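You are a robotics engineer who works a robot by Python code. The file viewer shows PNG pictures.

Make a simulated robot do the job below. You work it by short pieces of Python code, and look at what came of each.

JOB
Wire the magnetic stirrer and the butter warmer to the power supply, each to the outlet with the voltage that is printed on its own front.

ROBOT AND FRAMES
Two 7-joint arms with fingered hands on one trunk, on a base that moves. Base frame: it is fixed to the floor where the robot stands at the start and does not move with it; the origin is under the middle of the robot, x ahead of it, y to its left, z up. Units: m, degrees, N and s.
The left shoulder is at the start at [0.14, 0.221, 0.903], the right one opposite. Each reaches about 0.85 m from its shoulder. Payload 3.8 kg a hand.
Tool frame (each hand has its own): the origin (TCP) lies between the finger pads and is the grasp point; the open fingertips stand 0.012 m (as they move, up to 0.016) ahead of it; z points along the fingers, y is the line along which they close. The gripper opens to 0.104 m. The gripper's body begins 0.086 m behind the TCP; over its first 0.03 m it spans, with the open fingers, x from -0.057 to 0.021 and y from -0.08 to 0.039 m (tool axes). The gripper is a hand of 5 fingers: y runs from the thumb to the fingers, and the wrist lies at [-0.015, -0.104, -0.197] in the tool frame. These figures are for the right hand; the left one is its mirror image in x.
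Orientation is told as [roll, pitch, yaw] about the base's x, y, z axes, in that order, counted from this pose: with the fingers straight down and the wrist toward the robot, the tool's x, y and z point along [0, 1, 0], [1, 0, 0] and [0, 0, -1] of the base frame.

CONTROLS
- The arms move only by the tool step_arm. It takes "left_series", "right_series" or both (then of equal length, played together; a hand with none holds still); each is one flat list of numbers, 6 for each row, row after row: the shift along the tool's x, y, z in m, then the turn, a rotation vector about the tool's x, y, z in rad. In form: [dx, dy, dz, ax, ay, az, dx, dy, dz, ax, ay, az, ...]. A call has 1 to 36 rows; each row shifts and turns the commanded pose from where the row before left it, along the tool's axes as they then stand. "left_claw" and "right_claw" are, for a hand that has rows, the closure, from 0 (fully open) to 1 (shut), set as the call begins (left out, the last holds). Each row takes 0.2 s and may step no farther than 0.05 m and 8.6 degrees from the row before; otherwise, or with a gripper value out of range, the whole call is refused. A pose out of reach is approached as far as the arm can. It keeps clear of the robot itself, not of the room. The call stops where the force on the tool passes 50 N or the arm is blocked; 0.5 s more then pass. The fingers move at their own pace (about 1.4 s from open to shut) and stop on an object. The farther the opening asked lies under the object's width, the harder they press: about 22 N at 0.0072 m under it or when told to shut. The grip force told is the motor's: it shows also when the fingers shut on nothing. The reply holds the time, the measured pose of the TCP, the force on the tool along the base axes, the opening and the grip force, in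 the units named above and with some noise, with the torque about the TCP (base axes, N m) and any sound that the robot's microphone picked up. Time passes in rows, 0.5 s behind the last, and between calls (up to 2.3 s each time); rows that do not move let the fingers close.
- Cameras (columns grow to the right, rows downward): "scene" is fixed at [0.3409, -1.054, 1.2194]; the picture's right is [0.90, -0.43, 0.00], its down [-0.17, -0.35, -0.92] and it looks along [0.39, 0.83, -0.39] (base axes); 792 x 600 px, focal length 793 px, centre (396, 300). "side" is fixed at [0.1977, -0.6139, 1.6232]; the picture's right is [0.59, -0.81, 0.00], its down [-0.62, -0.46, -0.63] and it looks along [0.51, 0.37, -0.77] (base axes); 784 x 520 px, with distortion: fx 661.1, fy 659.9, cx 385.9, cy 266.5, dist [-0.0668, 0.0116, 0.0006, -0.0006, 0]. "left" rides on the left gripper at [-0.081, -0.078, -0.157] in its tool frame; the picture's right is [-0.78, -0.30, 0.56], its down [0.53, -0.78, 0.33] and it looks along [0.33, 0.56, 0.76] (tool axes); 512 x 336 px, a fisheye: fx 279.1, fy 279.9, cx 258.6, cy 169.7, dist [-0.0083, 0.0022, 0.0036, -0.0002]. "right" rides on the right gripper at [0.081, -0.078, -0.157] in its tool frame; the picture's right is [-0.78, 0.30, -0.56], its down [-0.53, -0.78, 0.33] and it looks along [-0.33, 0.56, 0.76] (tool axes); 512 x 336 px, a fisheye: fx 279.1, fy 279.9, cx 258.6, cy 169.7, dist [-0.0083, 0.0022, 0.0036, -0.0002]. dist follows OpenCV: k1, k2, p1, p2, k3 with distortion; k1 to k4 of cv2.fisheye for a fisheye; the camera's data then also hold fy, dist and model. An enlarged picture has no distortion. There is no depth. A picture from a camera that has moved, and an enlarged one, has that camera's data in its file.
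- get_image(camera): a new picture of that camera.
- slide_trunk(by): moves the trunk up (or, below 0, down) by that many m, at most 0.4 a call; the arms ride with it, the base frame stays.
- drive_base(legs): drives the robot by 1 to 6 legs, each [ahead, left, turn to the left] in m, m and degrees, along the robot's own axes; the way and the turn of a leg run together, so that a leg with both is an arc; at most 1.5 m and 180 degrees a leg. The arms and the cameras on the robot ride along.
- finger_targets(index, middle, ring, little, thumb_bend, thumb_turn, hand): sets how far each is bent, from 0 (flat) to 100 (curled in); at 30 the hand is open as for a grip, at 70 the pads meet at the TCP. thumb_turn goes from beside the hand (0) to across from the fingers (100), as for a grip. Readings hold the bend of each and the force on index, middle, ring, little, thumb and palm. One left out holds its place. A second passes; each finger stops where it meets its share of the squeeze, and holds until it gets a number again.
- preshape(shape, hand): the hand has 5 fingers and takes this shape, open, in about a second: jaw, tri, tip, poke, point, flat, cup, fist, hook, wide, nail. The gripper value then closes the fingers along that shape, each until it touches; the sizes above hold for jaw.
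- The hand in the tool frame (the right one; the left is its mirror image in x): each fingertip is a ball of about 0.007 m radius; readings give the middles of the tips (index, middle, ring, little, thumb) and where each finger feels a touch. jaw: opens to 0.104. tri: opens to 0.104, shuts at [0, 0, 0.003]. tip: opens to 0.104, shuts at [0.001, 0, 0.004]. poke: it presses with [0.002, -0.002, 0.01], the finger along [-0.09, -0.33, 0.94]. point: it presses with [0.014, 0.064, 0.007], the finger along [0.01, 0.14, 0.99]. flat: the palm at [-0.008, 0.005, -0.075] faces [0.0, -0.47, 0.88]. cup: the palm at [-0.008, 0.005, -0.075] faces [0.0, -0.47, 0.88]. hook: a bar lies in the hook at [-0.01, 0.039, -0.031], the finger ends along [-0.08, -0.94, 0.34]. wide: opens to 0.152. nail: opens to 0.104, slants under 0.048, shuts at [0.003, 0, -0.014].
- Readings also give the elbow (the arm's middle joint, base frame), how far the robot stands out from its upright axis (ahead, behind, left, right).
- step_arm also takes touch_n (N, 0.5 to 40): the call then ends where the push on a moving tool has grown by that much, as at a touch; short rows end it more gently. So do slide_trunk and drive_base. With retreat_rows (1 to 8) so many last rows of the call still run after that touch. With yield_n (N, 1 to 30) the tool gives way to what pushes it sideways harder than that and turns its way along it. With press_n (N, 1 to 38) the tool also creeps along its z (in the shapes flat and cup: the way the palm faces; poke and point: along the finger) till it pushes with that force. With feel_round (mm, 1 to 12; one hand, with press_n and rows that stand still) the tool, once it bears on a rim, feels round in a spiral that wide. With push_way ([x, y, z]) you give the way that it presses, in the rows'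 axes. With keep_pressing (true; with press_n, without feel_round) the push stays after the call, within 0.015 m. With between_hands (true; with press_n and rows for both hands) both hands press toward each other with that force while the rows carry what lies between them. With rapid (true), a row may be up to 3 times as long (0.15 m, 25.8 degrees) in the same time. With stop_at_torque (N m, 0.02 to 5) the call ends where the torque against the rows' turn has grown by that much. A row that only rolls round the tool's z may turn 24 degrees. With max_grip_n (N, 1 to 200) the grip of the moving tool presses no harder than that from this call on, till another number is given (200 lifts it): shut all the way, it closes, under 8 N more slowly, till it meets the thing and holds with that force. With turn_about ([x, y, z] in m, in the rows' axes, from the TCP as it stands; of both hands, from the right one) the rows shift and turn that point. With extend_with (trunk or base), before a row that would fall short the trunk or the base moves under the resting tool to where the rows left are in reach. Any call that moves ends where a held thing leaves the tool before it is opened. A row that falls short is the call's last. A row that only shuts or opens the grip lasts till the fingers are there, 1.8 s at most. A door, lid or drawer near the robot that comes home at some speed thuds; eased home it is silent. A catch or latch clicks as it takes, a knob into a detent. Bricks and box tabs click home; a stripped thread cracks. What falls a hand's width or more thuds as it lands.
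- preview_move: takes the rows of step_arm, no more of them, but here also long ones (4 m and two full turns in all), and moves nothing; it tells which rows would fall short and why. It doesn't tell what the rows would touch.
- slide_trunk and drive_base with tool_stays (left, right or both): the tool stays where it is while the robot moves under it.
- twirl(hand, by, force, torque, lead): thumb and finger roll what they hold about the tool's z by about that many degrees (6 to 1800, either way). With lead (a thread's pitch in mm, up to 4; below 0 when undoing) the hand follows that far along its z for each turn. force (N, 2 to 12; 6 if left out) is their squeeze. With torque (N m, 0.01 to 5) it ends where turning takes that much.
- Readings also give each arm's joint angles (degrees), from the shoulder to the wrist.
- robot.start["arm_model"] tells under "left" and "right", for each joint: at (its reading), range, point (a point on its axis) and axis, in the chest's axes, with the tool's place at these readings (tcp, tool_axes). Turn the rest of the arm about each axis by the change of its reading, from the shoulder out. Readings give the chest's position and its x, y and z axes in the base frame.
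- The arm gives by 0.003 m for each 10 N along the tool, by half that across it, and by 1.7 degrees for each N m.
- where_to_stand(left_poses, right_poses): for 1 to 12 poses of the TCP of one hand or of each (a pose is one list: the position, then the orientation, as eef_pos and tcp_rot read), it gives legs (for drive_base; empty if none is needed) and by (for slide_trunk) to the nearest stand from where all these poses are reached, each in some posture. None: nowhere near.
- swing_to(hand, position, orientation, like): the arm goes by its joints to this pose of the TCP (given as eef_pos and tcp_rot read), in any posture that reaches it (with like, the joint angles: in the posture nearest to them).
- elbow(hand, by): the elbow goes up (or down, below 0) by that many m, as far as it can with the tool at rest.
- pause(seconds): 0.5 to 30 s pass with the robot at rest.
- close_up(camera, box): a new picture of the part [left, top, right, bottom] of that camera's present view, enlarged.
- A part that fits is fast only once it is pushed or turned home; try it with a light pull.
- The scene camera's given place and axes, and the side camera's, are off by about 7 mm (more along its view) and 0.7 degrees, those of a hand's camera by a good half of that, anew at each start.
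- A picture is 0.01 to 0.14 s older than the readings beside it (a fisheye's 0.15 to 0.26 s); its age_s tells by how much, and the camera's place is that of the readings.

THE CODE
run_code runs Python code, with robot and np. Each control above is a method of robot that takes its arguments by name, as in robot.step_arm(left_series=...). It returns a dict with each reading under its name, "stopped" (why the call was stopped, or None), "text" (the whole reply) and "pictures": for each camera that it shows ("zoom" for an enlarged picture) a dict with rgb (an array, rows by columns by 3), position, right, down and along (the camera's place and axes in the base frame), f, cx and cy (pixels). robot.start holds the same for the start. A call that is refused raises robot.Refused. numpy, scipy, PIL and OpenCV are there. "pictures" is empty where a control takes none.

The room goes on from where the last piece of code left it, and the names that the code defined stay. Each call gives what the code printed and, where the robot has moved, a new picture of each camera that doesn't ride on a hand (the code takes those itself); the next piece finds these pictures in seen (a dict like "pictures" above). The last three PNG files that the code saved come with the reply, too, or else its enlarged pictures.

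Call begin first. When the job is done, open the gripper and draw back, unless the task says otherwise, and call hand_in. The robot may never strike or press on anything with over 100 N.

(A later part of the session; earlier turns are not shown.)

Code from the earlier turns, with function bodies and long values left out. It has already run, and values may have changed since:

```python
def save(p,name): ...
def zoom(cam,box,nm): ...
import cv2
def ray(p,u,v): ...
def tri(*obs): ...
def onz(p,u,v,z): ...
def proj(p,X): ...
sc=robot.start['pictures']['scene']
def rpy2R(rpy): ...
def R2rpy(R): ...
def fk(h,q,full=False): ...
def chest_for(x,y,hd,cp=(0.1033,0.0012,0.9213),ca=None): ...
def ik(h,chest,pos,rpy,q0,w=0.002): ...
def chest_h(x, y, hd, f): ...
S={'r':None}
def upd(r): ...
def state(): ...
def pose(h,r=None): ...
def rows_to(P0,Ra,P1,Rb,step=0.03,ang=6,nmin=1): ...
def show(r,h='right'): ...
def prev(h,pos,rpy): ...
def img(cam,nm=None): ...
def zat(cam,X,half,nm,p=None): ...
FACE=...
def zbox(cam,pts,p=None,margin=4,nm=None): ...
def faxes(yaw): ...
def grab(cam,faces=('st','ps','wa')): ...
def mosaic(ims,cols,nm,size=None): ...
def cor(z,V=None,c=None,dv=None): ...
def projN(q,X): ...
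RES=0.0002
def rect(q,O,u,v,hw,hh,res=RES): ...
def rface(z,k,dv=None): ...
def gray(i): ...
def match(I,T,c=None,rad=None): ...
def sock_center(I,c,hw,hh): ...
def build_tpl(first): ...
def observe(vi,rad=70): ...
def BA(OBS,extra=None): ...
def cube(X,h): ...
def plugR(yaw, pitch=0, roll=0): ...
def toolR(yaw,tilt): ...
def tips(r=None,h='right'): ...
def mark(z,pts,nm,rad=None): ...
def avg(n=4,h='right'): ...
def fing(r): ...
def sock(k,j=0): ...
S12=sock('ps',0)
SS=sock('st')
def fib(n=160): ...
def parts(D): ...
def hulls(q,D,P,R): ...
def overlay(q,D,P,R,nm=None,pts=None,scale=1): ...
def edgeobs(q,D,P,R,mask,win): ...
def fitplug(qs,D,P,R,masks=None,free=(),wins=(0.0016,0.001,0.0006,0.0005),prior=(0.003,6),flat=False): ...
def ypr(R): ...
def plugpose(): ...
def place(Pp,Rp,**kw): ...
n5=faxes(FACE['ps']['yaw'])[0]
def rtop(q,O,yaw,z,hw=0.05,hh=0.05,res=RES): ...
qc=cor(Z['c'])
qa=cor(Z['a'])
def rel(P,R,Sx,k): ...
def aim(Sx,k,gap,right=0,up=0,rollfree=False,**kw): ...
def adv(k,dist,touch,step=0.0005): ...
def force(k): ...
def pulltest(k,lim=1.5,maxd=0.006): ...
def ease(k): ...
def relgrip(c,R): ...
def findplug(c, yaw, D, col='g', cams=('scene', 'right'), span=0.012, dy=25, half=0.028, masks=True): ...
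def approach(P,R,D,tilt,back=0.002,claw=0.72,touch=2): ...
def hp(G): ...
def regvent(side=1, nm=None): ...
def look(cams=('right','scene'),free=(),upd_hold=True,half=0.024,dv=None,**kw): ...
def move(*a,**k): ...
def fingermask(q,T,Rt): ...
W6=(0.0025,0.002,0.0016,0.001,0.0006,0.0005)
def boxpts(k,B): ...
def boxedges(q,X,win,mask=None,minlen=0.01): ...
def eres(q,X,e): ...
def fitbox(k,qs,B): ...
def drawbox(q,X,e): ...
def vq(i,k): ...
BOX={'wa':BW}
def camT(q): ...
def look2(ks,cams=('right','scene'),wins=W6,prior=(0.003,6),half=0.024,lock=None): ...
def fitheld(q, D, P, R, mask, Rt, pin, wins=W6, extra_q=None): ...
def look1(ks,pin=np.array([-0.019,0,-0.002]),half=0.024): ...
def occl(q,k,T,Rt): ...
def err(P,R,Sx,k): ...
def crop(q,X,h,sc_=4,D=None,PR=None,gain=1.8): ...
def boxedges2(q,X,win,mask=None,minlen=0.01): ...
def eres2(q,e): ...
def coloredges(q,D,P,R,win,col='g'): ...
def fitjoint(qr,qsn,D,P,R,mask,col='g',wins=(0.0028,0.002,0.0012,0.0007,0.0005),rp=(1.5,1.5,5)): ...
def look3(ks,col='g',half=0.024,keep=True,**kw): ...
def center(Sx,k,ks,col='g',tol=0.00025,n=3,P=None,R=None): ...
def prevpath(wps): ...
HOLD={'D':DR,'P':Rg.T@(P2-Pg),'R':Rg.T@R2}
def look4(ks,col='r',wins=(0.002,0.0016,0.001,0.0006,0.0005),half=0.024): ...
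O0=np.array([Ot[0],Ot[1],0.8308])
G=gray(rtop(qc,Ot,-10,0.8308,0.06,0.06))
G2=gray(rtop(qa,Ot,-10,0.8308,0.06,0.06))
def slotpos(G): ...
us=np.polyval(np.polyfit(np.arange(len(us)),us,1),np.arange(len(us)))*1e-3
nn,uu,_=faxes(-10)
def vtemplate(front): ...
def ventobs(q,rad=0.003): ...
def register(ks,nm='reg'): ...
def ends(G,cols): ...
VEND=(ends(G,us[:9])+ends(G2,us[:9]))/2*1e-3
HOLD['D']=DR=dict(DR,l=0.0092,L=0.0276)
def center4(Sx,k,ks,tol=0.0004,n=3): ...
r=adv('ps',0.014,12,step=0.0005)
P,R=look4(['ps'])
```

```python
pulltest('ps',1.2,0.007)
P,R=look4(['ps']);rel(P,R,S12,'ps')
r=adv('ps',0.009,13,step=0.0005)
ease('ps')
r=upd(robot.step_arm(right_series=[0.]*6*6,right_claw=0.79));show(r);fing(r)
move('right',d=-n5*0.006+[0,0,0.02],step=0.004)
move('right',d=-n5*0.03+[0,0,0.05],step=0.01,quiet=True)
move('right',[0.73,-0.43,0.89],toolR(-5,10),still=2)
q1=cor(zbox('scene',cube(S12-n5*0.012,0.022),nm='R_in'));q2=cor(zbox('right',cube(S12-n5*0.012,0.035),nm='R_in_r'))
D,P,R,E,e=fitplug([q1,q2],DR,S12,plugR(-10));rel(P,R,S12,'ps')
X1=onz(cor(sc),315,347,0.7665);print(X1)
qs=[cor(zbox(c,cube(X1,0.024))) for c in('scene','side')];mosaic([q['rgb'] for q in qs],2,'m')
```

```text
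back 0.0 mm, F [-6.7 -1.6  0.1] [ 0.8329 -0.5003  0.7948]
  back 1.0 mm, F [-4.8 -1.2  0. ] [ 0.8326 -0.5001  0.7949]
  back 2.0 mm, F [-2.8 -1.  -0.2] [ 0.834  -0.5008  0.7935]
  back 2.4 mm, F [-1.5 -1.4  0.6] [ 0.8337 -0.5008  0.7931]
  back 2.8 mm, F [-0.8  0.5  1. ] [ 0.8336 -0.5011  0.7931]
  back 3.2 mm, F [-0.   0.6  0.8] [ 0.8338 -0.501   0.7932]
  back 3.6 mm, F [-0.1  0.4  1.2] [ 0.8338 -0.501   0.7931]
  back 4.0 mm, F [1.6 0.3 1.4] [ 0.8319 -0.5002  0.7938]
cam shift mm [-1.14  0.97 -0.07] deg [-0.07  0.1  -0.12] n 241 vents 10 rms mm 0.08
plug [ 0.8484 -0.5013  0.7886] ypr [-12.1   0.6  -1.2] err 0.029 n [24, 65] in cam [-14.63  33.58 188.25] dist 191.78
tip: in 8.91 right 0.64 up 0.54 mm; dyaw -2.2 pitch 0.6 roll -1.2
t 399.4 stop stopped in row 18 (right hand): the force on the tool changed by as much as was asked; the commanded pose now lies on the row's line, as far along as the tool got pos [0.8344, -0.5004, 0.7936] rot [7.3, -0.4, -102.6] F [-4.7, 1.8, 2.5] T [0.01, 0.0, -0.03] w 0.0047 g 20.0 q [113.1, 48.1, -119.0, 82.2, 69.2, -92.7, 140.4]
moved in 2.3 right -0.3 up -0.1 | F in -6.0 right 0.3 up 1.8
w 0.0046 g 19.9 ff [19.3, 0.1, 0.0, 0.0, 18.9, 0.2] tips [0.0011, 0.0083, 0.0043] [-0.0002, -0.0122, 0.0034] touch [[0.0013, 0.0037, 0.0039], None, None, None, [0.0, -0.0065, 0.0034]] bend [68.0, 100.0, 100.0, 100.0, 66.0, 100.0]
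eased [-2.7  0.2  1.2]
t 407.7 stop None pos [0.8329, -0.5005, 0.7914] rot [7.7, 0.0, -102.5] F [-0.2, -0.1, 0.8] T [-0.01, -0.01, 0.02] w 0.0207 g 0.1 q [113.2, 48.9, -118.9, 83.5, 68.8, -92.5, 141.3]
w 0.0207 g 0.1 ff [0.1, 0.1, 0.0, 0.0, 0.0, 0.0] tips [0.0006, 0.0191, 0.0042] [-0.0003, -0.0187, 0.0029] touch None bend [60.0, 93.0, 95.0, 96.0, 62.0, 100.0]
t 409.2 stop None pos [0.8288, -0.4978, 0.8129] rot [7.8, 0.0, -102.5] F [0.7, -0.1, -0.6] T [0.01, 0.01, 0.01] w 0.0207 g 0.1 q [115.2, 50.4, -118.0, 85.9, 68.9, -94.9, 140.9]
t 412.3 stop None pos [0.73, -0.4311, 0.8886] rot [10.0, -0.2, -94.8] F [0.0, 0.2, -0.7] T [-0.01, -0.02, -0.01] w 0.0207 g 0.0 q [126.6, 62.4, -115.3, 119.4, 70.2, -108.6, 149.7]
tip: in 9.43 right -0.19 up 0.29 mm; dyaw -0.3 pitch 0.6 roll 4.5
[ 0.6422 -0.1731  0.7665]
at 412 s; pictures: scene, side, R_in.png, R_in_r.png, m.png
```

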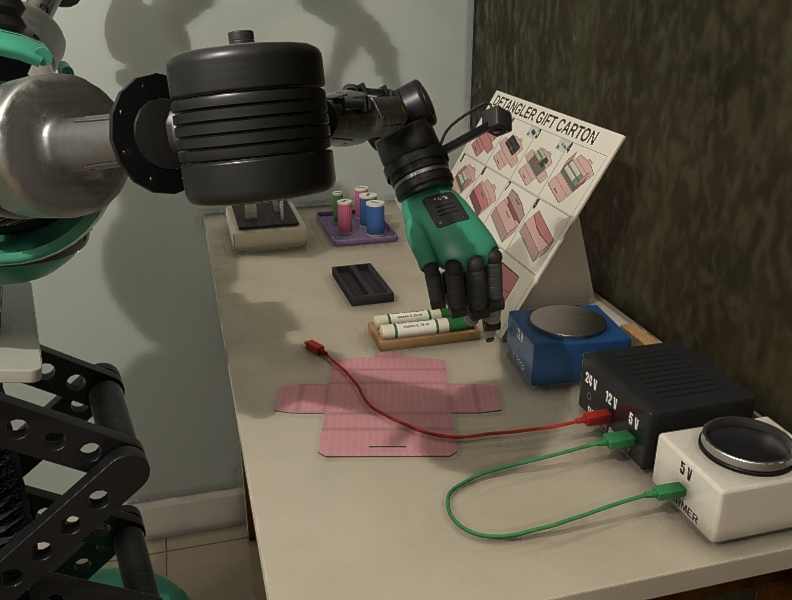

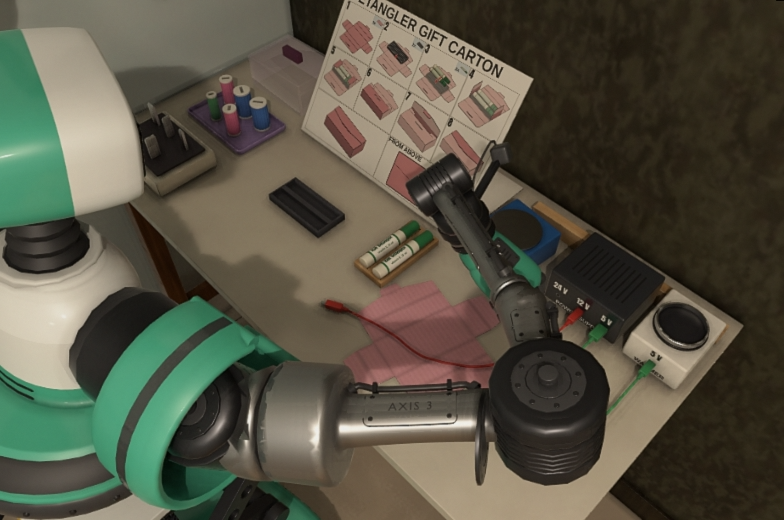

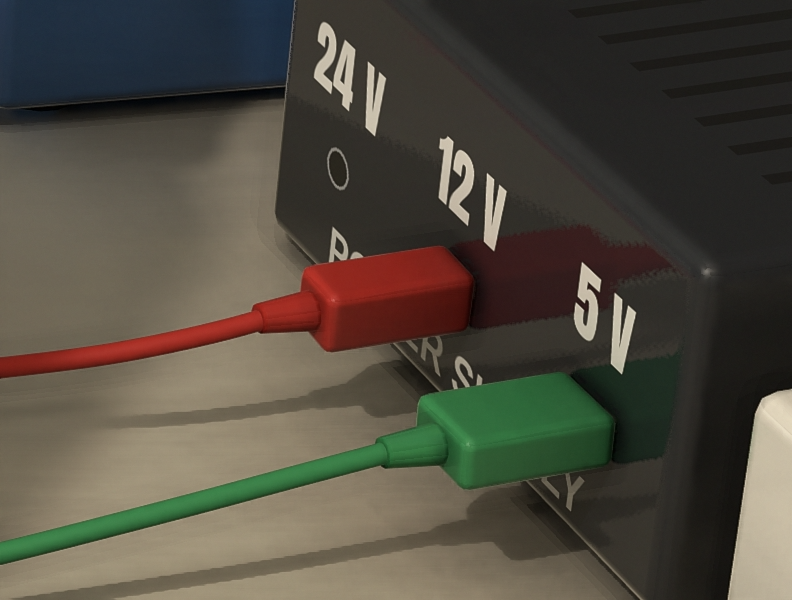

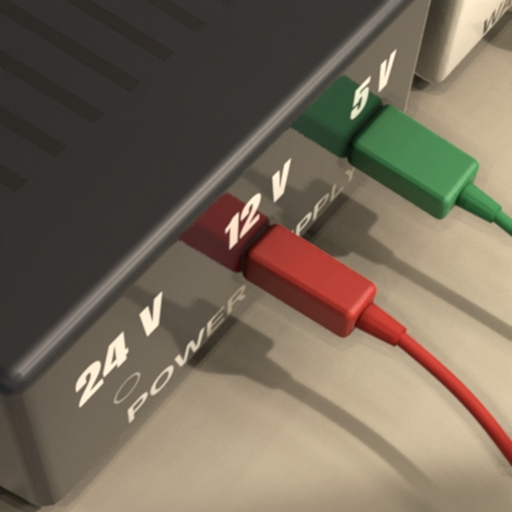

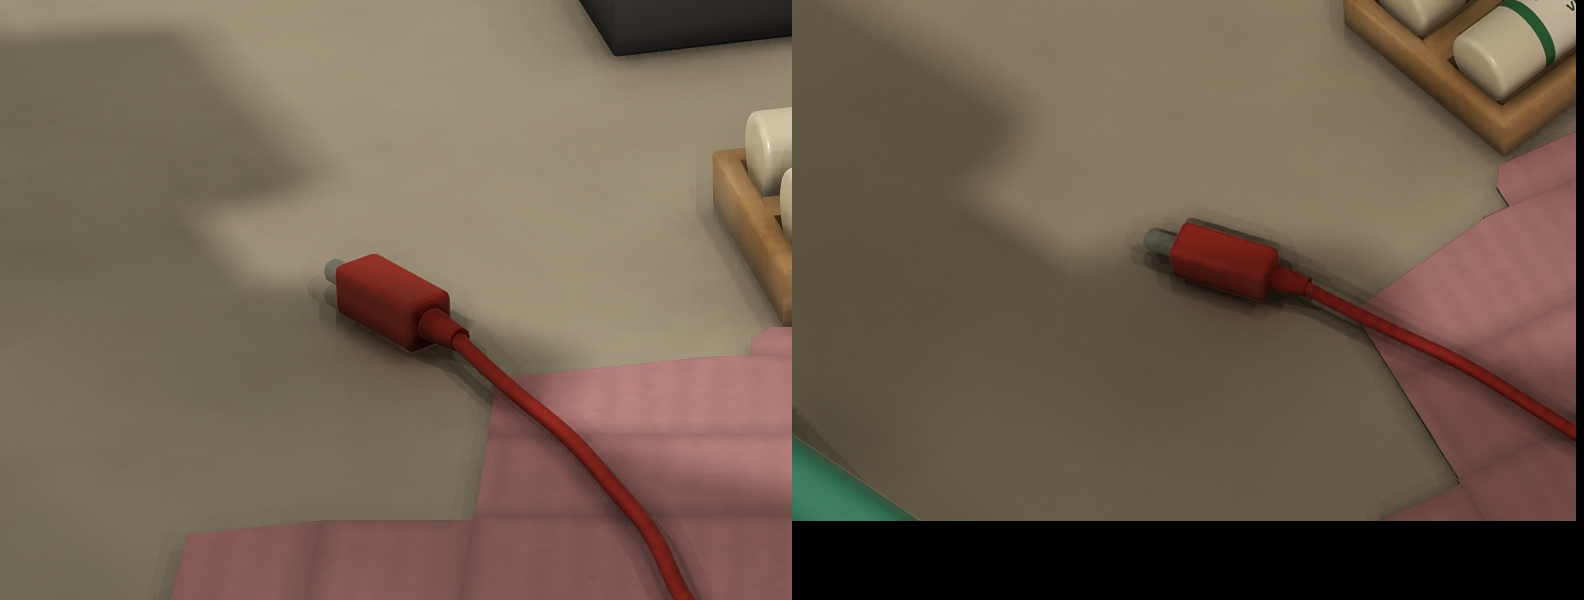

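```python
D,P1,R1,E,e=fitplug(qs,DR,X1+plugR(110)[:,0]*0.0138,plugR(110),None,(),wins=(0.003,0.0025,0.002,0.0016,0.001,0.0006,0.0005),flat=True,prior=(0.003,10))
print(P1,ypr(R1),e)
mosaic([crop(q,P1-R1[:,0]*0.012,(130,90),3,DR,(P1,R1),gain=1.3) for q in qs],2,'m')
qb_=[vq(i,'st') for i in(0,1,5,6,7,8,10)]+[qc,qa]
BS,E=fitbox('st',qb_,[0,0.105,0.118,0.030,0.0245,0.004]);BS,E=fitbox('st',qb_,BS);BOX['st']=BS
mosaic([drawbox(q,boxpts('st',BS),e) for q,e in zip(qb_,E)],3,'m2',(460,400))
c1=P1-R1[:,0]*DR['L']/2;y1=ypr(R1)[0]
wps=[([0.71,-0.28,0.88],toolR(45,10)),(c1+[0,0,0.08],toolR(y1,10))]
prevpath(wps+[(c1+[0,0,0.005],toolR(y1,10))])
```

```text
[ 0.638  -0.1605  0.7662] [106.426    0.1066   0.0095] 0.015536856939163912
st [  0.1287 105.4054 120.6193  30.8764  25.5713   5.3699] 0.1175591152463768
st [  0.1286 105.4084 120.6207  30.8796  25.5746   5.3803] 0.11802844057454273
right hand would fall short: row 11 (row 11: joint 4 at its end (1 is at the shoulder); short by 0.017 m and 8.0 degrees; another posture of the arm reaches the last pose; with extend_with the robot looks for a place from which the rows are in reach)
right fingertips at the last pose, as now bent (base frame): [[0.66, -0.168, 0.768], [0.642, -0.19, 0.817], [0.644, -0.208, 0.822], [0.647, -0.22, 0.827], [0.623, -0.179, 0.769]]
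at 412 s; pictures: scene, side, m.png, m2.png
```

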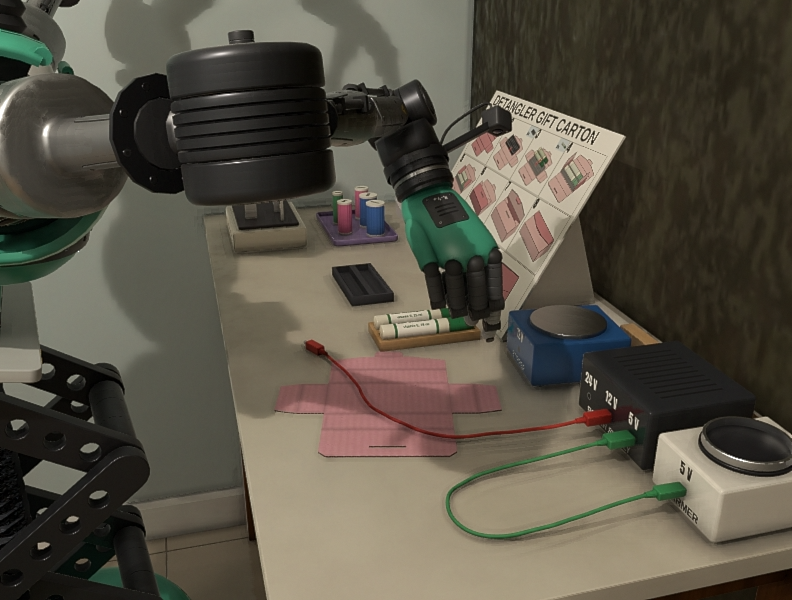

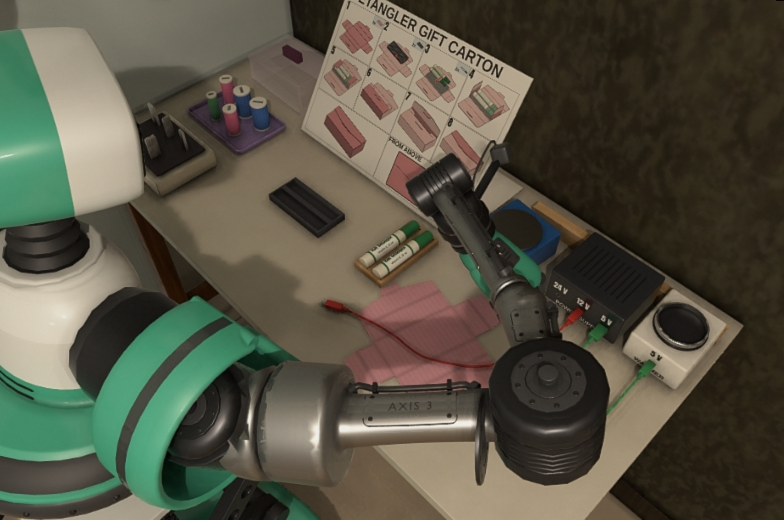

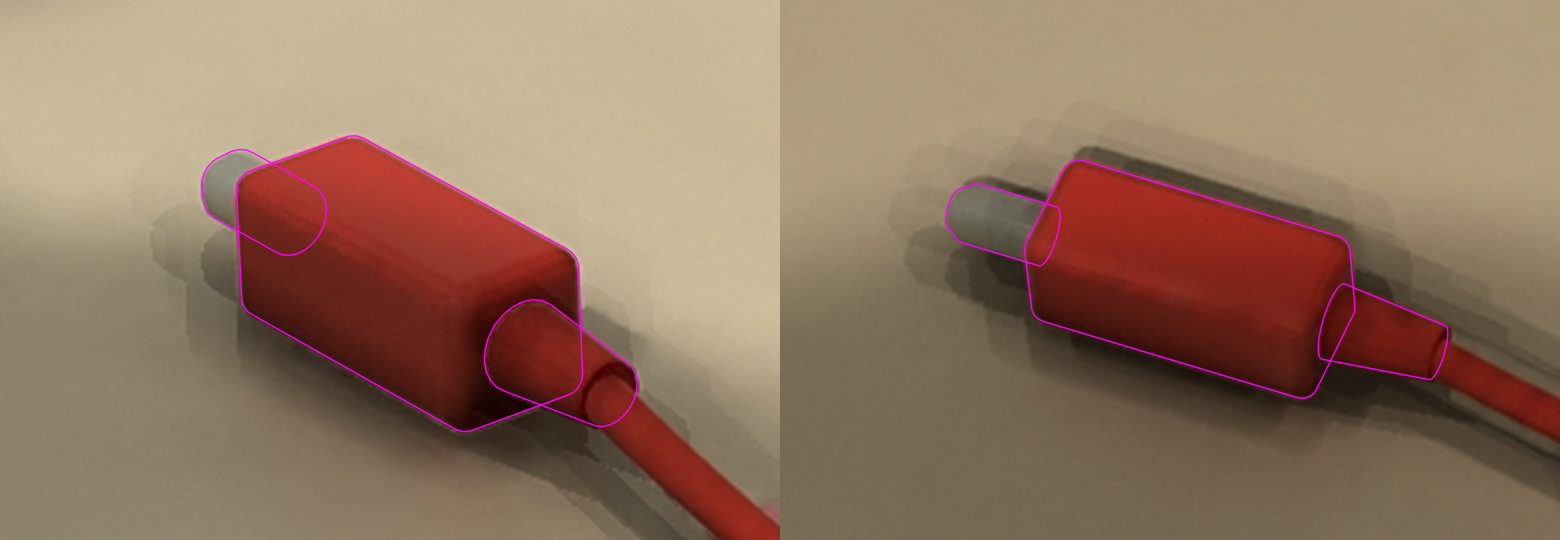

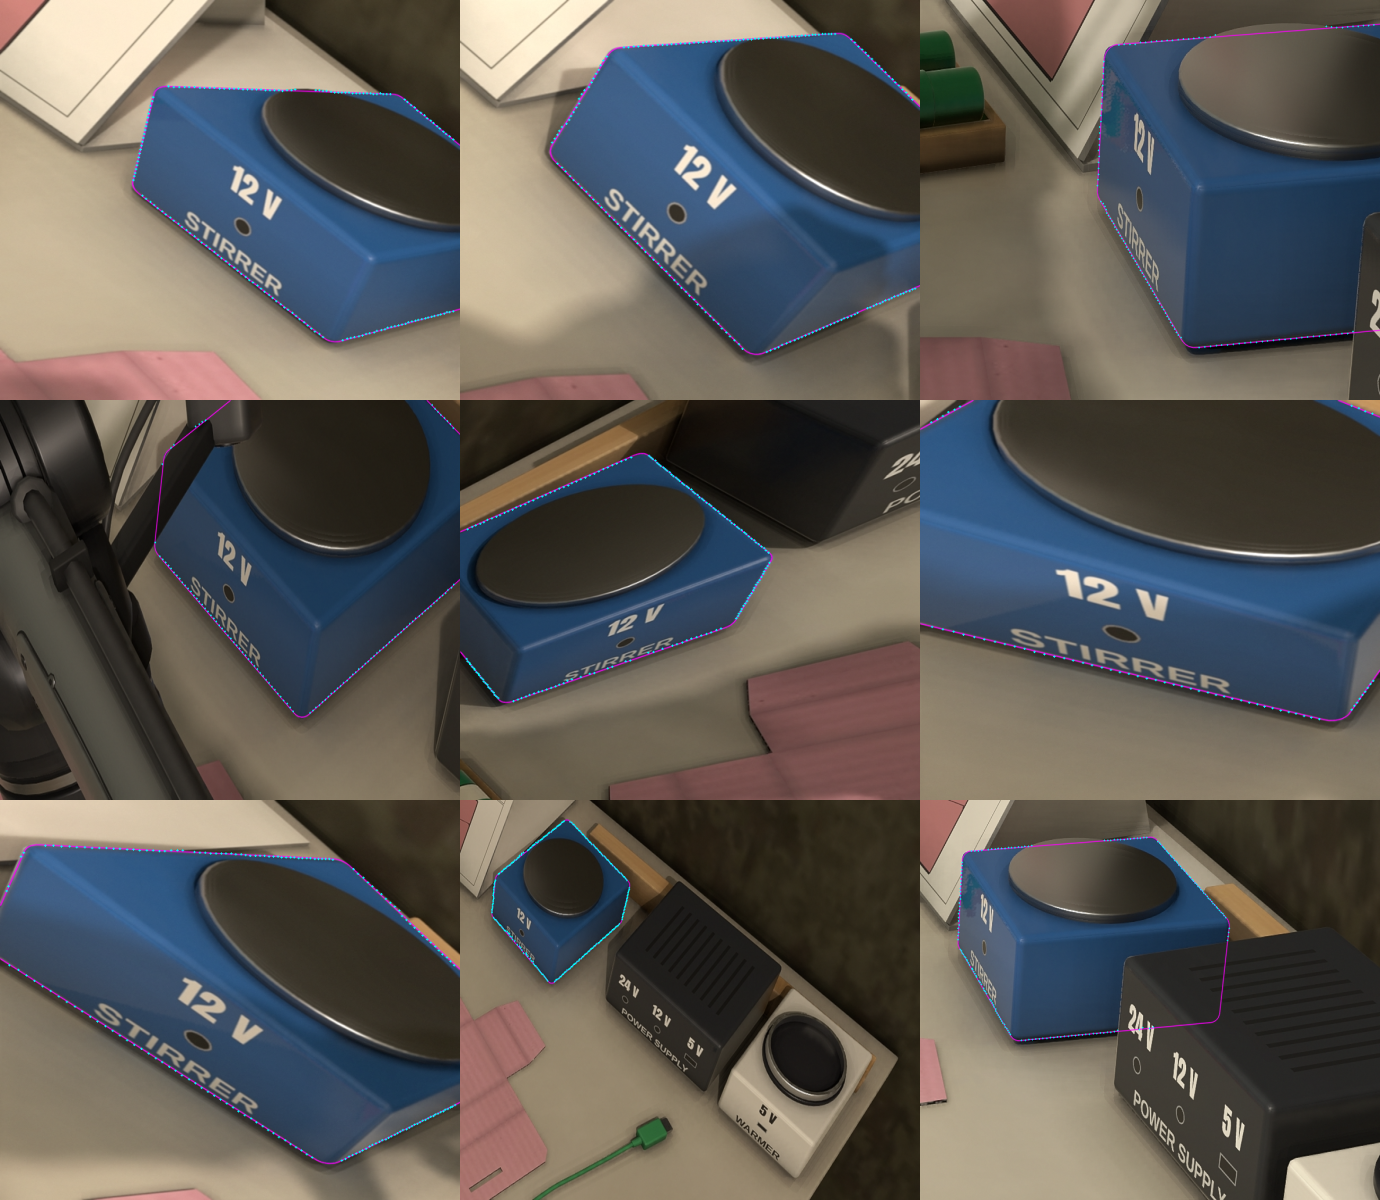

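```python
ns,us_,_=faxes(FACE['st']['yaw'])
tg=[(c1+[0,0,0.006],toolR(y1,10)),(c1+[0,0,0.06],toolR(y1,10)),(np.array([0.70,-0.25,0.86]),toolR(50,10)),(np.array([0.76,-0.30,0.84]),toolR(0,10)),(SS-ns*0.045+[0,0,0.006],toolR(-15.8,10)),(SS-ns*0.015+[0,0,0.006],toolR(-15.8,10)),(SS+ns*0.012+[0,0,0.006],toolR(-10,10))]
for st in[(0.25,-0.1,0,1.0),(0.21,-0.1,0,0.68),(0.20,-0.1,0,0.68),(0.22,-0.12,0,0.85)]:
    ch=chest_h(*st);print(st)
    for p_,R_ in tg:
        q,e,pts=ik('right',ch,p_,R2rpy(R_),np.array([110,30,-100,90,60,-90,120.]));print('  ',q.round(0),round(e,4),pts[3].round(2))
print(S['r']['chest position'],S['r']['trunk travel left (down, up)'])
```

```text
(0.25, -0.1, 0, 1.0)
   [ 36.  54. -62. 129.  23. -61.  60.] 0.0001 [ 0.4  -0.54  0.98]
   [ 48.  57. -66. 135.  31. -65.  63.] 0.0001 [ 0.43 -0.55  1.01]
   [ 83.  52. -92. 130.  36. -95. 122.] 0.0001 [ 0.49 -0.53  1.09]
   [  99.   35. -109.  100.   65. -102.  160.] 0.0001 [ 0.56 -0.47  1.14]
   [  90.   26. -105.   75.   65. -102.  162.] 0.0001 [ 0.57 -0.42  1.1 ]
   [  88.   23. -101.   66.   62. -101.  155.] 0.0001 [ 0.58 -0.41  1.09]
   [ 85.  22. -95.  61.  54. -99. 146.] 0.0001 [ 0.57 -0.4   1.08]
(0.21, -0.1, 0, 0.68)
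   [ 62.  58. -69. 135.  37. -66.  64.] 0.0001 [ 0.43 -0.55  0.96]
   [ 78.  60. -74. 138.  47. -69.  67.] 0.0001 [ 0.45 -0.56  1.  ]
   [110.  52. -98. 130.  53. -95. 121.] 0.0001 [ 0.49 -0.53  1.08]
   [ 120.   34. -115.  101.   76. -102.  157.] 0.0001 [ 0.54 -0.46  1.13]
   [ 111.   25. -113.   77.   78. -102.  160.] 0.0001 [ 0.56 -0.42  1.09]
   [ 108.   22. -110.   68.   74. -102.  154.] 0.0001 [ 0.57 -0.41  1.07]
   [ 104.   22. -105.   63.   67. -100.  145.] 0.0001 [ 0.57 -0.4   1.06]
(0.2, -0.1, 0, 0.68)
   [ 64.  57. -70. 133.  38. -65.  63.] 0.0001 [ 0.42 -0.55  0.96]
   [ 78.  59. -73. 136.  48. -68.  65.] 0.0001 [ 0.44 -0.56  1.  ]
   [109.  51. -98. 128.  53. -94. 120.] 0.0001 [ 0.48 -0.53  1.08]
   [ 120.   33. -114.   98.   76. -102.  156.] 0.0001 [ 0.53 -0.46  1.12]
   [ 110.   24. -112.   74.   77. -102.  158.] 0.0001 [ 0.56 -0.41  1.08]
   [ 107.   21. -109.   64.   73. -102.  152.] 0.0001 [ 0.56 -0.4   1.07]
   [ 103.   20. -104.   59.   66. -100.  142.] 0.0001 [ 0.56 -0.39  1.05]
(0.22, -0.12, 0, 0.85)
   [ 51.  51. -67. 129.  29. -66.  62.] 0.0 [ 0.42 -0.55  0.96]
   [ 66.  54. -73. 134.  38. -69.  67.] 0.0001 [ 0.45 -0.56  1.  ]
   [ 99.  47. -98. 127.  47. -95. 124.] 0.0001 [ 0.5  -0.54  1.1 ]
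   [ 110.   30. -113.   97.   73. -101.  159.] 0.0001 [ 0.55 -0.46  1.14]
   [ 100.   21. -109.   71.   73. -102.  160.] 0.0001 [ 0.57 -0.42  1.09]
   [  97.   18. -106.   61.   69. -101.  154.] 0.0001 [ 0.57 -0.4   1.08]
   [  93.   17. -100.   56.   60. -100.  144.] 0.0001 [ 0.57 -0.4   1.06]
[0.2852, -0.1004, 1.0838] [-0.159, 0.297]
at 412 s; pictures: none, as the robot has not moved
```

```python
r=upd(robot.slide_trunk(by=0.07));show(r);print(r['chest position'])
wps=[([0.71,-0.28,0.89],toolR(45,10)),(c1+[0,0,0.07],toolR(y1,10))]
if prevpath(wps+[(c1+[0,0,0.005],toolR(y1,10))]):
    for p_,R_ in wps:r=move('right',p_,R_,step=0.02,ang=4,still=1,claw=0.74);print(r['right_elbow'])
```

```text
t 413.7 stop None pos [0.7296, -0.4303, 0.9582] rot [10.0, -0.1, -94.8] F [0.0, 0.4, 0.4] T [0.0, -0.01, 0.0] w 0.0207 g 0.1 q [98.4, 61.3, -91.1, 113.4, 60.6, -114.8, 143.7]
[0.2589, -0.0998, 1.1561]
every row is in reach
right fingertips at the last pose, as now bent (base frame): [[0.66, -0.169, 0.768], [0.643, -0.191, 0.817], [0.645, -0.209, 0.822], [0.647, -0.221, 0.827], [0.624, -0.179, 0.769]]
t 416.9 stop None pos [0.7107, -0.2806, 0.8903] rot [9.9, -0.3, -45.2] F [-1.2, -0.1, -0.1] T [0.01, 0.02, -0.02] w 0.0242 g 0.2 q [92.2, 55.5, -97.9, 129.1, 43.2, -94.4, 124.1]
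[0.4849, -0.5456, 1.1316]
t 420.5 stop None pos [0.6411, -0.1731, 0.8374] rot [10.2, 0.1, 16.6] F [0.0, 0.0, 0.0] T [0.01, 0.0, -0.01] w 0.0242 g 0.1 q [91.7, 58.8, -109.2, 135.5, 34.1, -54.4, 82.4]
[0.4734, -0.5566, 1.1207]
at 421 s; pictures: scene, side
```

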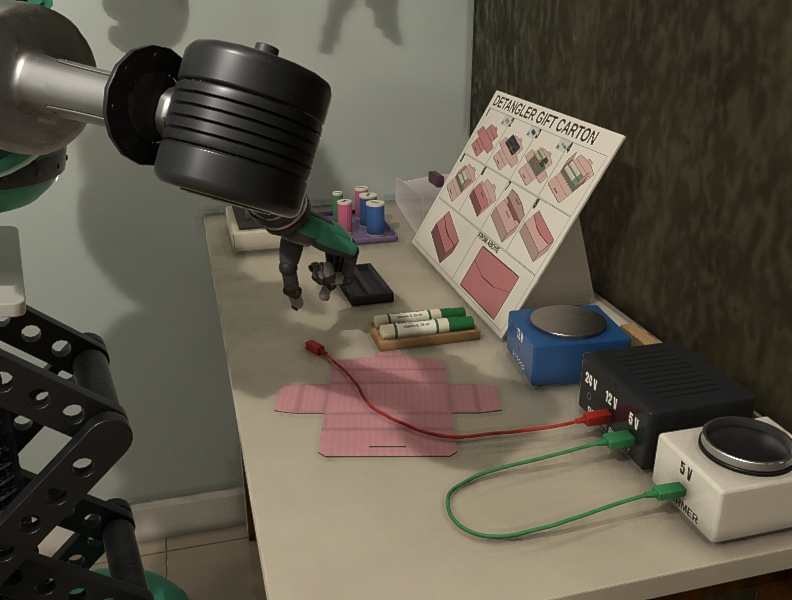

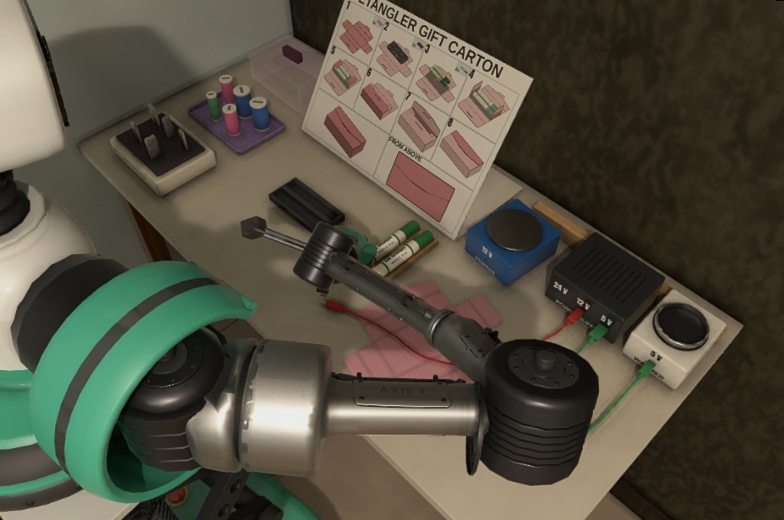

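```python
c1=approach(P1,R1,DR,10,back=0.003,claw=0.74)
r=upd(robot.step_arm(right_series=[0.]*6*10,right_claw=1.0,max_grip_n=8));show(r);fing(r);relgrip(c1,R1)
Pg,Rg=pose('right');HOLD={'D':DR,'P':Rg.T@(P1-Pg),'R':Rg.T@R1}
r=move('right',d=[0.001,-0.002,0.008],step=0.002,still=2);fing(r)
r=upd(robot.step_arm(right_series=[0.]*6*5,right_claw=1.0,max_grip_n=16));fing(r)
r=upd(robot.pause(seconds=3));fing(r)
P,R=look(cams=('right','scene'),wins=W6)
```

```text
t 422.6 stop None pos [0.643, -0.1771, 0.7952] rot [10.2, 0.0, 16.6] F [0.2, 0.3, 0.9] T [-0.03, 0.0, 0.0] w 0.0242 g 0.0 q [87.2, 57.1, -112.2, 131.1, 26.4, -50.7, 85.5]
tips rel plug centre (fwd,right,down) mm [[-3.3, 20.6, -10.8], [-4.1, -20.6, -12.1]]
tips rel plug centre (fwd,right,down) mm [[-2.5, 20.1, -9.9], [-3.2, -21.1, -11.2]]
t 429.1 stop stopped in row 19 (right hand): the force on the tool changed by as much as was asked; the commanded pose now lies on the row's line, as far along as the tool got pos [0.6444, -0.1782, 0.7731] rot [9.8, 0.2, 16.1] F [-0.2, -0.8, 1.0] T [0.0, 0.04, -0.01] w 0.0249 g 0.0 q [83.9, 55.5, -112.4, 128.3, 23.0, -50.2, 87.0]
w 0.0249 g 0.0 ff [0.0, 0.1, 0.0, 0.0, 0.6, 0.1] tips [0.0005, 0.0193, 0.004] [-0.0003, -0.0219, 0.0027] touch [None, None, None, None, [-0.0058, -0.0228, 0.0115]] bend [59.0, 93.0, 95.0, 96.0, 60.0, 100.0]
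tips rel plug centre (fwd,right,down) mm [[-3.9, 20.4, -3.0], [-4.7, -20.8, -4.3]]
t 431.6 stop None pos [0.6444, -0.1781, 0.7729] rot [9.8, 0.2, 16.1] F [0.1, -0.1, 0.2] T [0.01, 0.01, 0.0] w 0.0071 g 7.8 q [83.8, 55.5, -112.4, 128.3, 23.0, -50.2, 87.0]
w 0.0071 g 7.8 ff [8.0, 0.0, 0.0, 0.0, 8.0, 0.0] tips [0.0013, 0.0107, 0.0047] [0.0, -0.0109, 0.0032] touch [[0.0009, 0.0061, 0.0043], None, None, None, [0.0001, -0.0061, 0.0032]] bend [66.0, 100.0, 100.0, 100.0, 67.0, 100.0]
tips rel plug centre (fwd,right,down) mm [[-2.9, 11.9, -2.3], [-4.3, -9.7, -3.6]]
t 433.1 stop None pos [0.6448, -0.1792, 0.7811] rot [9.8, 0.2, 16.1] F [-0.2, 0.3, -0.7] T [-0.01, 0.03, -0.01] w 0.0071 g 8.2 q [84.8, 56.4, -112.0, 129.2, 24.5, -50.4, 85.9]
w 0.0071 g 8.2 ff [8.0, 0.1, 0.0, 0.0, 8.0, 0.1] tips [0.0013, 0.0107, 0.0047] [0.0, -0.0109, 0.0032] touch [[0.0006, 0.0056, 0.0042], None, None, None, [0.0007, -0.0059, 0.0026]] bend [66.0, 100.0, 100.0, 100.0, 67.0, 100.0]
w 0.0064 g 16.4 ff [14.9, 0.0, 0.1, 0.0, 15.0, 0.0] tips [0.0037, 0.0102, 0.0033] [-0.0018, -0.0103, 0.0024] touch [[0.0027, 0.0059, 0.0042], None, None, None, [-0.0005, -0.0049, 0.0028]] bend [67.0, 100.0, 100.0, 100.0, 68.0, 100.0]
w 0.0057 g 15.5 ff [14.9, 0.0, 0.1, 0.0, 14.9, 0.0] tips [0.0037, 0.0102, 0.0033] [0.0032, -0.0114, 0.0038] touch [[0.0039, 0.0059, 0.0037], None, None, None, [0.0041, -0.0055, 0.0036]] bend [67.0, 100.0, 100.0, 100.0, 68.0, 100.0]
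plug front [ 0.6404 -0.1589  0.7743] ypr [103.7   0.6   2.7] err 0.07 n [76, 64] inhand [19.3  1.5 10.2]
at 438 s; pictures: scene, side, o_right.png, o_scene.png
```

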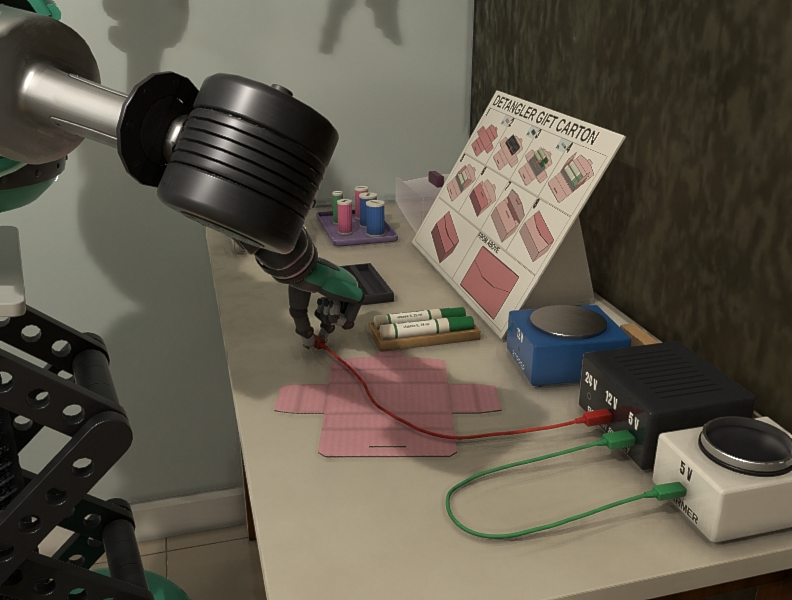

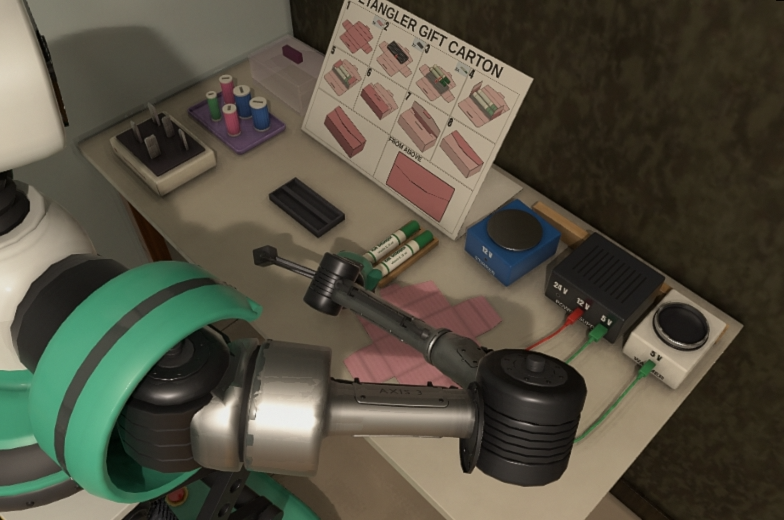

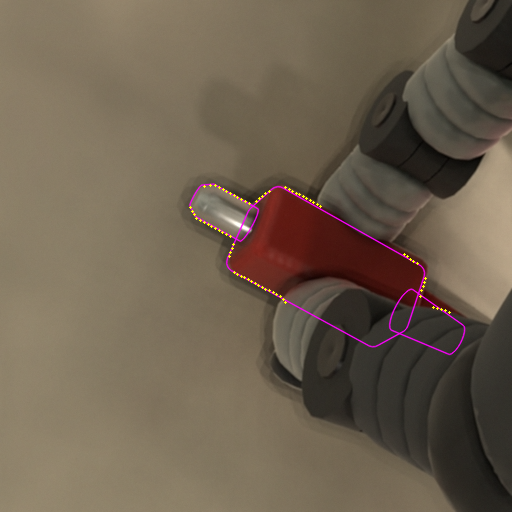

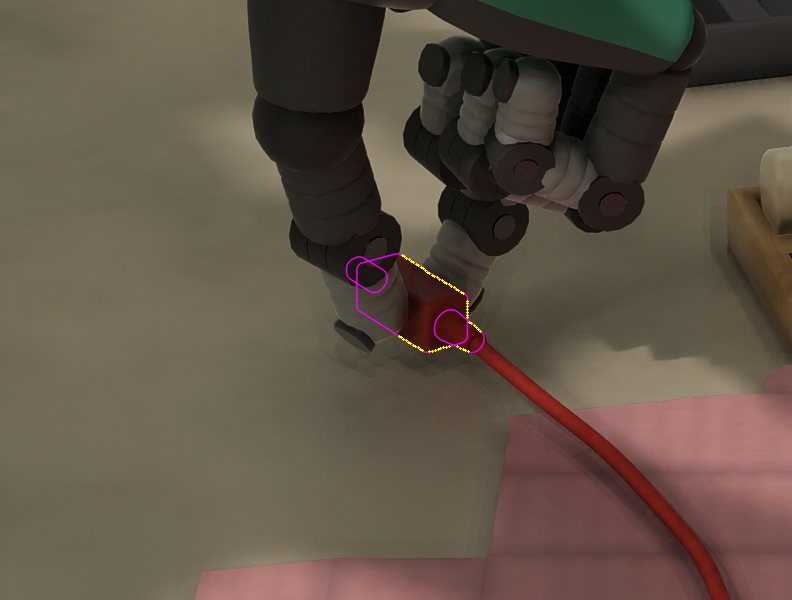

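```python
r=upd(robot.step_arm(right_series=[0.]*6*5,right_claw=1.0,max_grip_n=8));fing(r)
r=upd(robot.pause(seconds=1));fing(r)
def tool_for(Pp,Rp):
    Rt=Rp@HOLD['R'].T;return Pp-Rt@HOLD['P'],Rt
pl=[(np.array([0.655,-0.18,0.81]),plugR(95)),(np.array([0.70,-0.235,0.84]),plugR(55)),(np.array([0.765,-0.29,0.835]),plugR(10)),(SS-ns*0.045+[0,0,0.02],plugR(-15.8))]
if prevpath([tool_for(*w) for w in pl]):
    for w in pl:
        r=place(*w,step=0.007,ang=2.5);fing(r)
```

```text
w 0.0069 g 8.4 ff [8.2, 0.0, 0.0, 0.1, 8.3, 0.1] tips [0.0005, 0.0103, 0.0042] [0.0035, -0.0119, 0.0024] touch [[0.0019, 0.006, 0.003], None, None, None, [0.0028, -0.0064, 0.0025]] bend [67.0, 100.0, 100.0, 100.0, 68.0, 100.0]
w 0.006 g 7.7 ff [7.9, 0.1, 0.1, 0.0, 7.9, 0.1] tips [0.0013, 0.0109, 0.0037] [0.0026, -0.0108, 0.0033] touch [[0.0007, 0.0063, 0.0044], None, None, None, [0.0016, -0.006, 0.0026]] bend [66.0, 100.0, 100.0, 100.0, 68.0, 100.0]
every row is in reach
right fingertips at the last pose, as now bent (base frame): [[0.788, -0.321, 0.812], [0.773, -0.301, 0.872], [0.757, -0.295, 0.875], [0.745, -0.29, 0.879], [0.794, -0.299, 0.812]]
t 441.7 stop None pos [0.6561, -0.2026, 0.8152] rot [9.0, -2.4, 7.8] F [0.4, -0.4, 0.2] T [0.01, -0.03, 0.01] w 0.0069 g 8.1 q [86.1, 60.9, -108.6, 134.5, 23.9, -58.2, 90.6]
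w 0.0069 g 8.1 ff [7.6, 0.1, 0.0, 0.0, 7.5, 0.1] tips [0.0003, 0.0094, 0.0042] [0.0012, -0.0122, 0.0029] touch [[0.0007, 0.0046, 0.0039], None, None, None, [0.0016, -0.006, 0.0021]] bend [66.0, 100.0, 100.0, 100.0, 67.0, 100.0]
t 445.5 stop None pos [0.6875, -0.2507, 0.8485] rot [9.4, -2.5, -32.8] F [0.0, 0.9, 0.6] T [0.0, -0.02, 0.02] w 0.006 g 8.1 q [85.3, 54.3, -100.7, 132.6, 30.7, -90.0, 120.2]
w 0.006 g 8.1 ff [8.0, 0.0, 0.0, 0.1, 8.0, 0.0] tips [0.0003, 0.0094, 0.0042] [0.0005, -0.0118, 0.0047] touch [[0.0012, 0.0048, 0.0044], None, None, None, [-0.0001, -0.0071, 0.0034]] bend [68.0, 100.0, 100.0, 100.0, 68.0, 100.0]
t 449.3 stop None pos [0.744, -0.2927, 0.8425] rot [9.1, -2.4, -78.0] F [0.1, -0.3, 0.9] T [0.01, -0.04, 0.0] w 0.005 g 7.9 q [80.9, 39.7, -90.5, 107.7, 44.9, -111.7, 145.9]
w 0.005 g 7.9 ff [7.7, 0.1, 0.0, 0.0, 7.7, 0.1] tips [0.0011, 0.0116, 0.004] [0.0006, -0.0109, 0.0035] touch [[0.0007, 0.0059, 0.0044], None, None, None, [0.0008, -0.006, 0.0038]] bend [66.0, 100.0, 100.0, 100.0, 68.0, 100.0]
t 452.2 stop None pos [0.7885, -0.308, 0.8129] rot [9.2, -2.8, -103.4] F [-0.3, -0.1, -0.2] T [-0.01, -0.01, 0.02] w 0.0068 g 7.7 q [77.8, 27.9, -86.2, 81.0, 49.4, -115.1, 156.3]
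w 0.0068 g 7.7 ff [8.1, 0.0, 0.0, 0.0, 8.1, 0.0] tips [0.0, 0.0096, 0.004] [-0.0003, -0.0117, 0.0024] touch [[0.0008, 0.0057, 0.0044], None, None, None, [0.0003, -0.0067, 0.0033]] bend [67.0, 100.0, 100.0, 100.0, 67.0, 100.0]
at 452 s; pictures: scene, side
```

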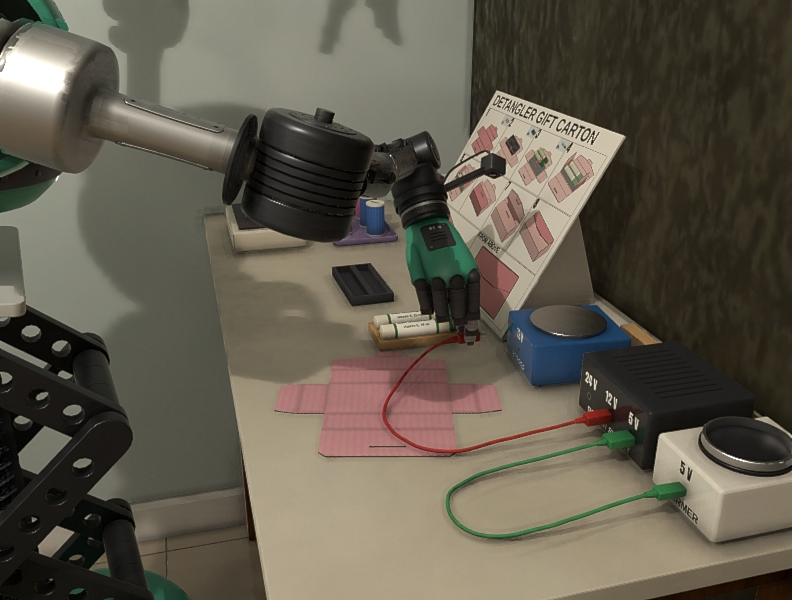

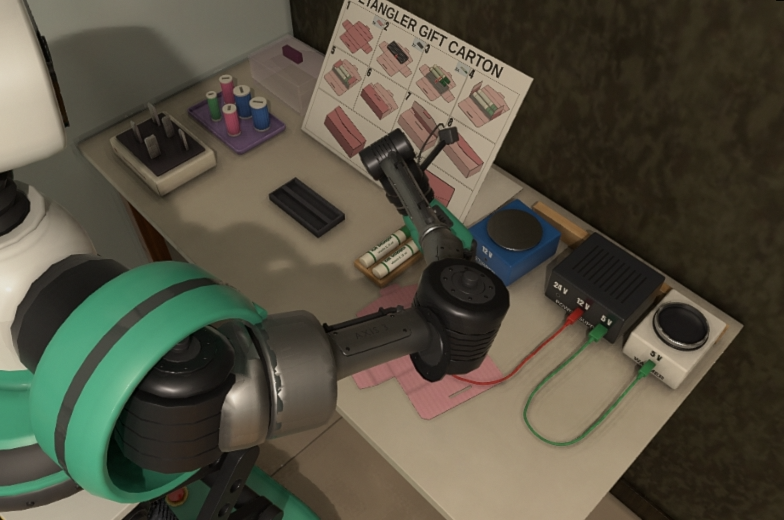

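```python
r=upd(robot.elbow(hand='right',by=0.04));show(r);fing(r)
r=aim(SS,'st',0.022,step=0.003,ang=1.5,still=3);fing(r)
P,R=look(wins=(0.004,0.003,0.0025,0.002,0.0016,0.001,0.0006,0.0005),prior=(0.004,10));rel(P,R,SS,'st')
P,R=look4(['st']);rel(P,R,SS,'st')
```

```text
t 453.0 stop None pos [0.7884, -0.3079, 0.8129] rot [9.2, -2.7, -103.4] F [0.0, 0.6, 0.3] T [-0.03, 0.0, 0.01] w 0.0068 g 8.0 q [86.7, 27.4, -99.1, 80.8, 60.3, -109.0, 160.8]
w 0.0068 g 8.0 ff [7.9, 0.1, 0.1, 0.1, 8.0, 0.1] tips [0.0, 0.0096, 0.004] [-0.0003, -0.0119, 0.0026] touch [[0.0007, 0.0048, 0.0039], None, None, None, [0.0003, -0.0072, 0.0034]] bend [67.0, 100.0, 100.0, 100.0, 67.0, 100.0]
t 455.4 stop None pos [0.8017, -0.3138, 0.796] rot [9.2, -2.8, -103.4] F [-0.7, -0.6, -0.6] T [0.05, -0.01, 0.01] w 0.0068 g 7.8 q [85.2, 25.6, -99.5, 75.3, 58.8, -106.1, 158.3]
w 0.0068 g 7.8 ff [8.0, 0.0, 0.0, 0.2, 8.0, 0.0] tips [0.0, 0.0096, 0.004] [-0.0003, -0.0119, 0.0026] touch [[0.0006, 0.0048, 0.004], None, None, None, [-0.0001, -0.0077, 0.0024]] bend [67.0, 100.0, 100.0, 100.0, 67.0, 100.0]
plug front [ 0.8174 -0.3188  0.7921] ypr [-11.    1.1  -0.7] err 0.017 n [63, 86] inhand [15.6  1.   6.5]
tip: in -26.53 right 0.17 up 4.18 mm; dyaw 4.8 pitch 1.1 roll -0.7
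cam shift mm [-0.56  1.12 -0.87] deg [ 0.2  -0.43  0.05] n 235 vents 0 rms mm -
plug [ 0.8171 -0.3186  0.7919] ypr [-8.5 -0.4 -2.2] err 0.021 n [31, 83] in cam [-12.88  32.09 188.73] dist 191.87
tip: in -26.92 right -0.36 up 3.76 mm; dyaw 7.3 pitch -0.4 roll -2.2
at 456 s; pictures: scene, side, reg.png, o_right.png, o_scene.png
```

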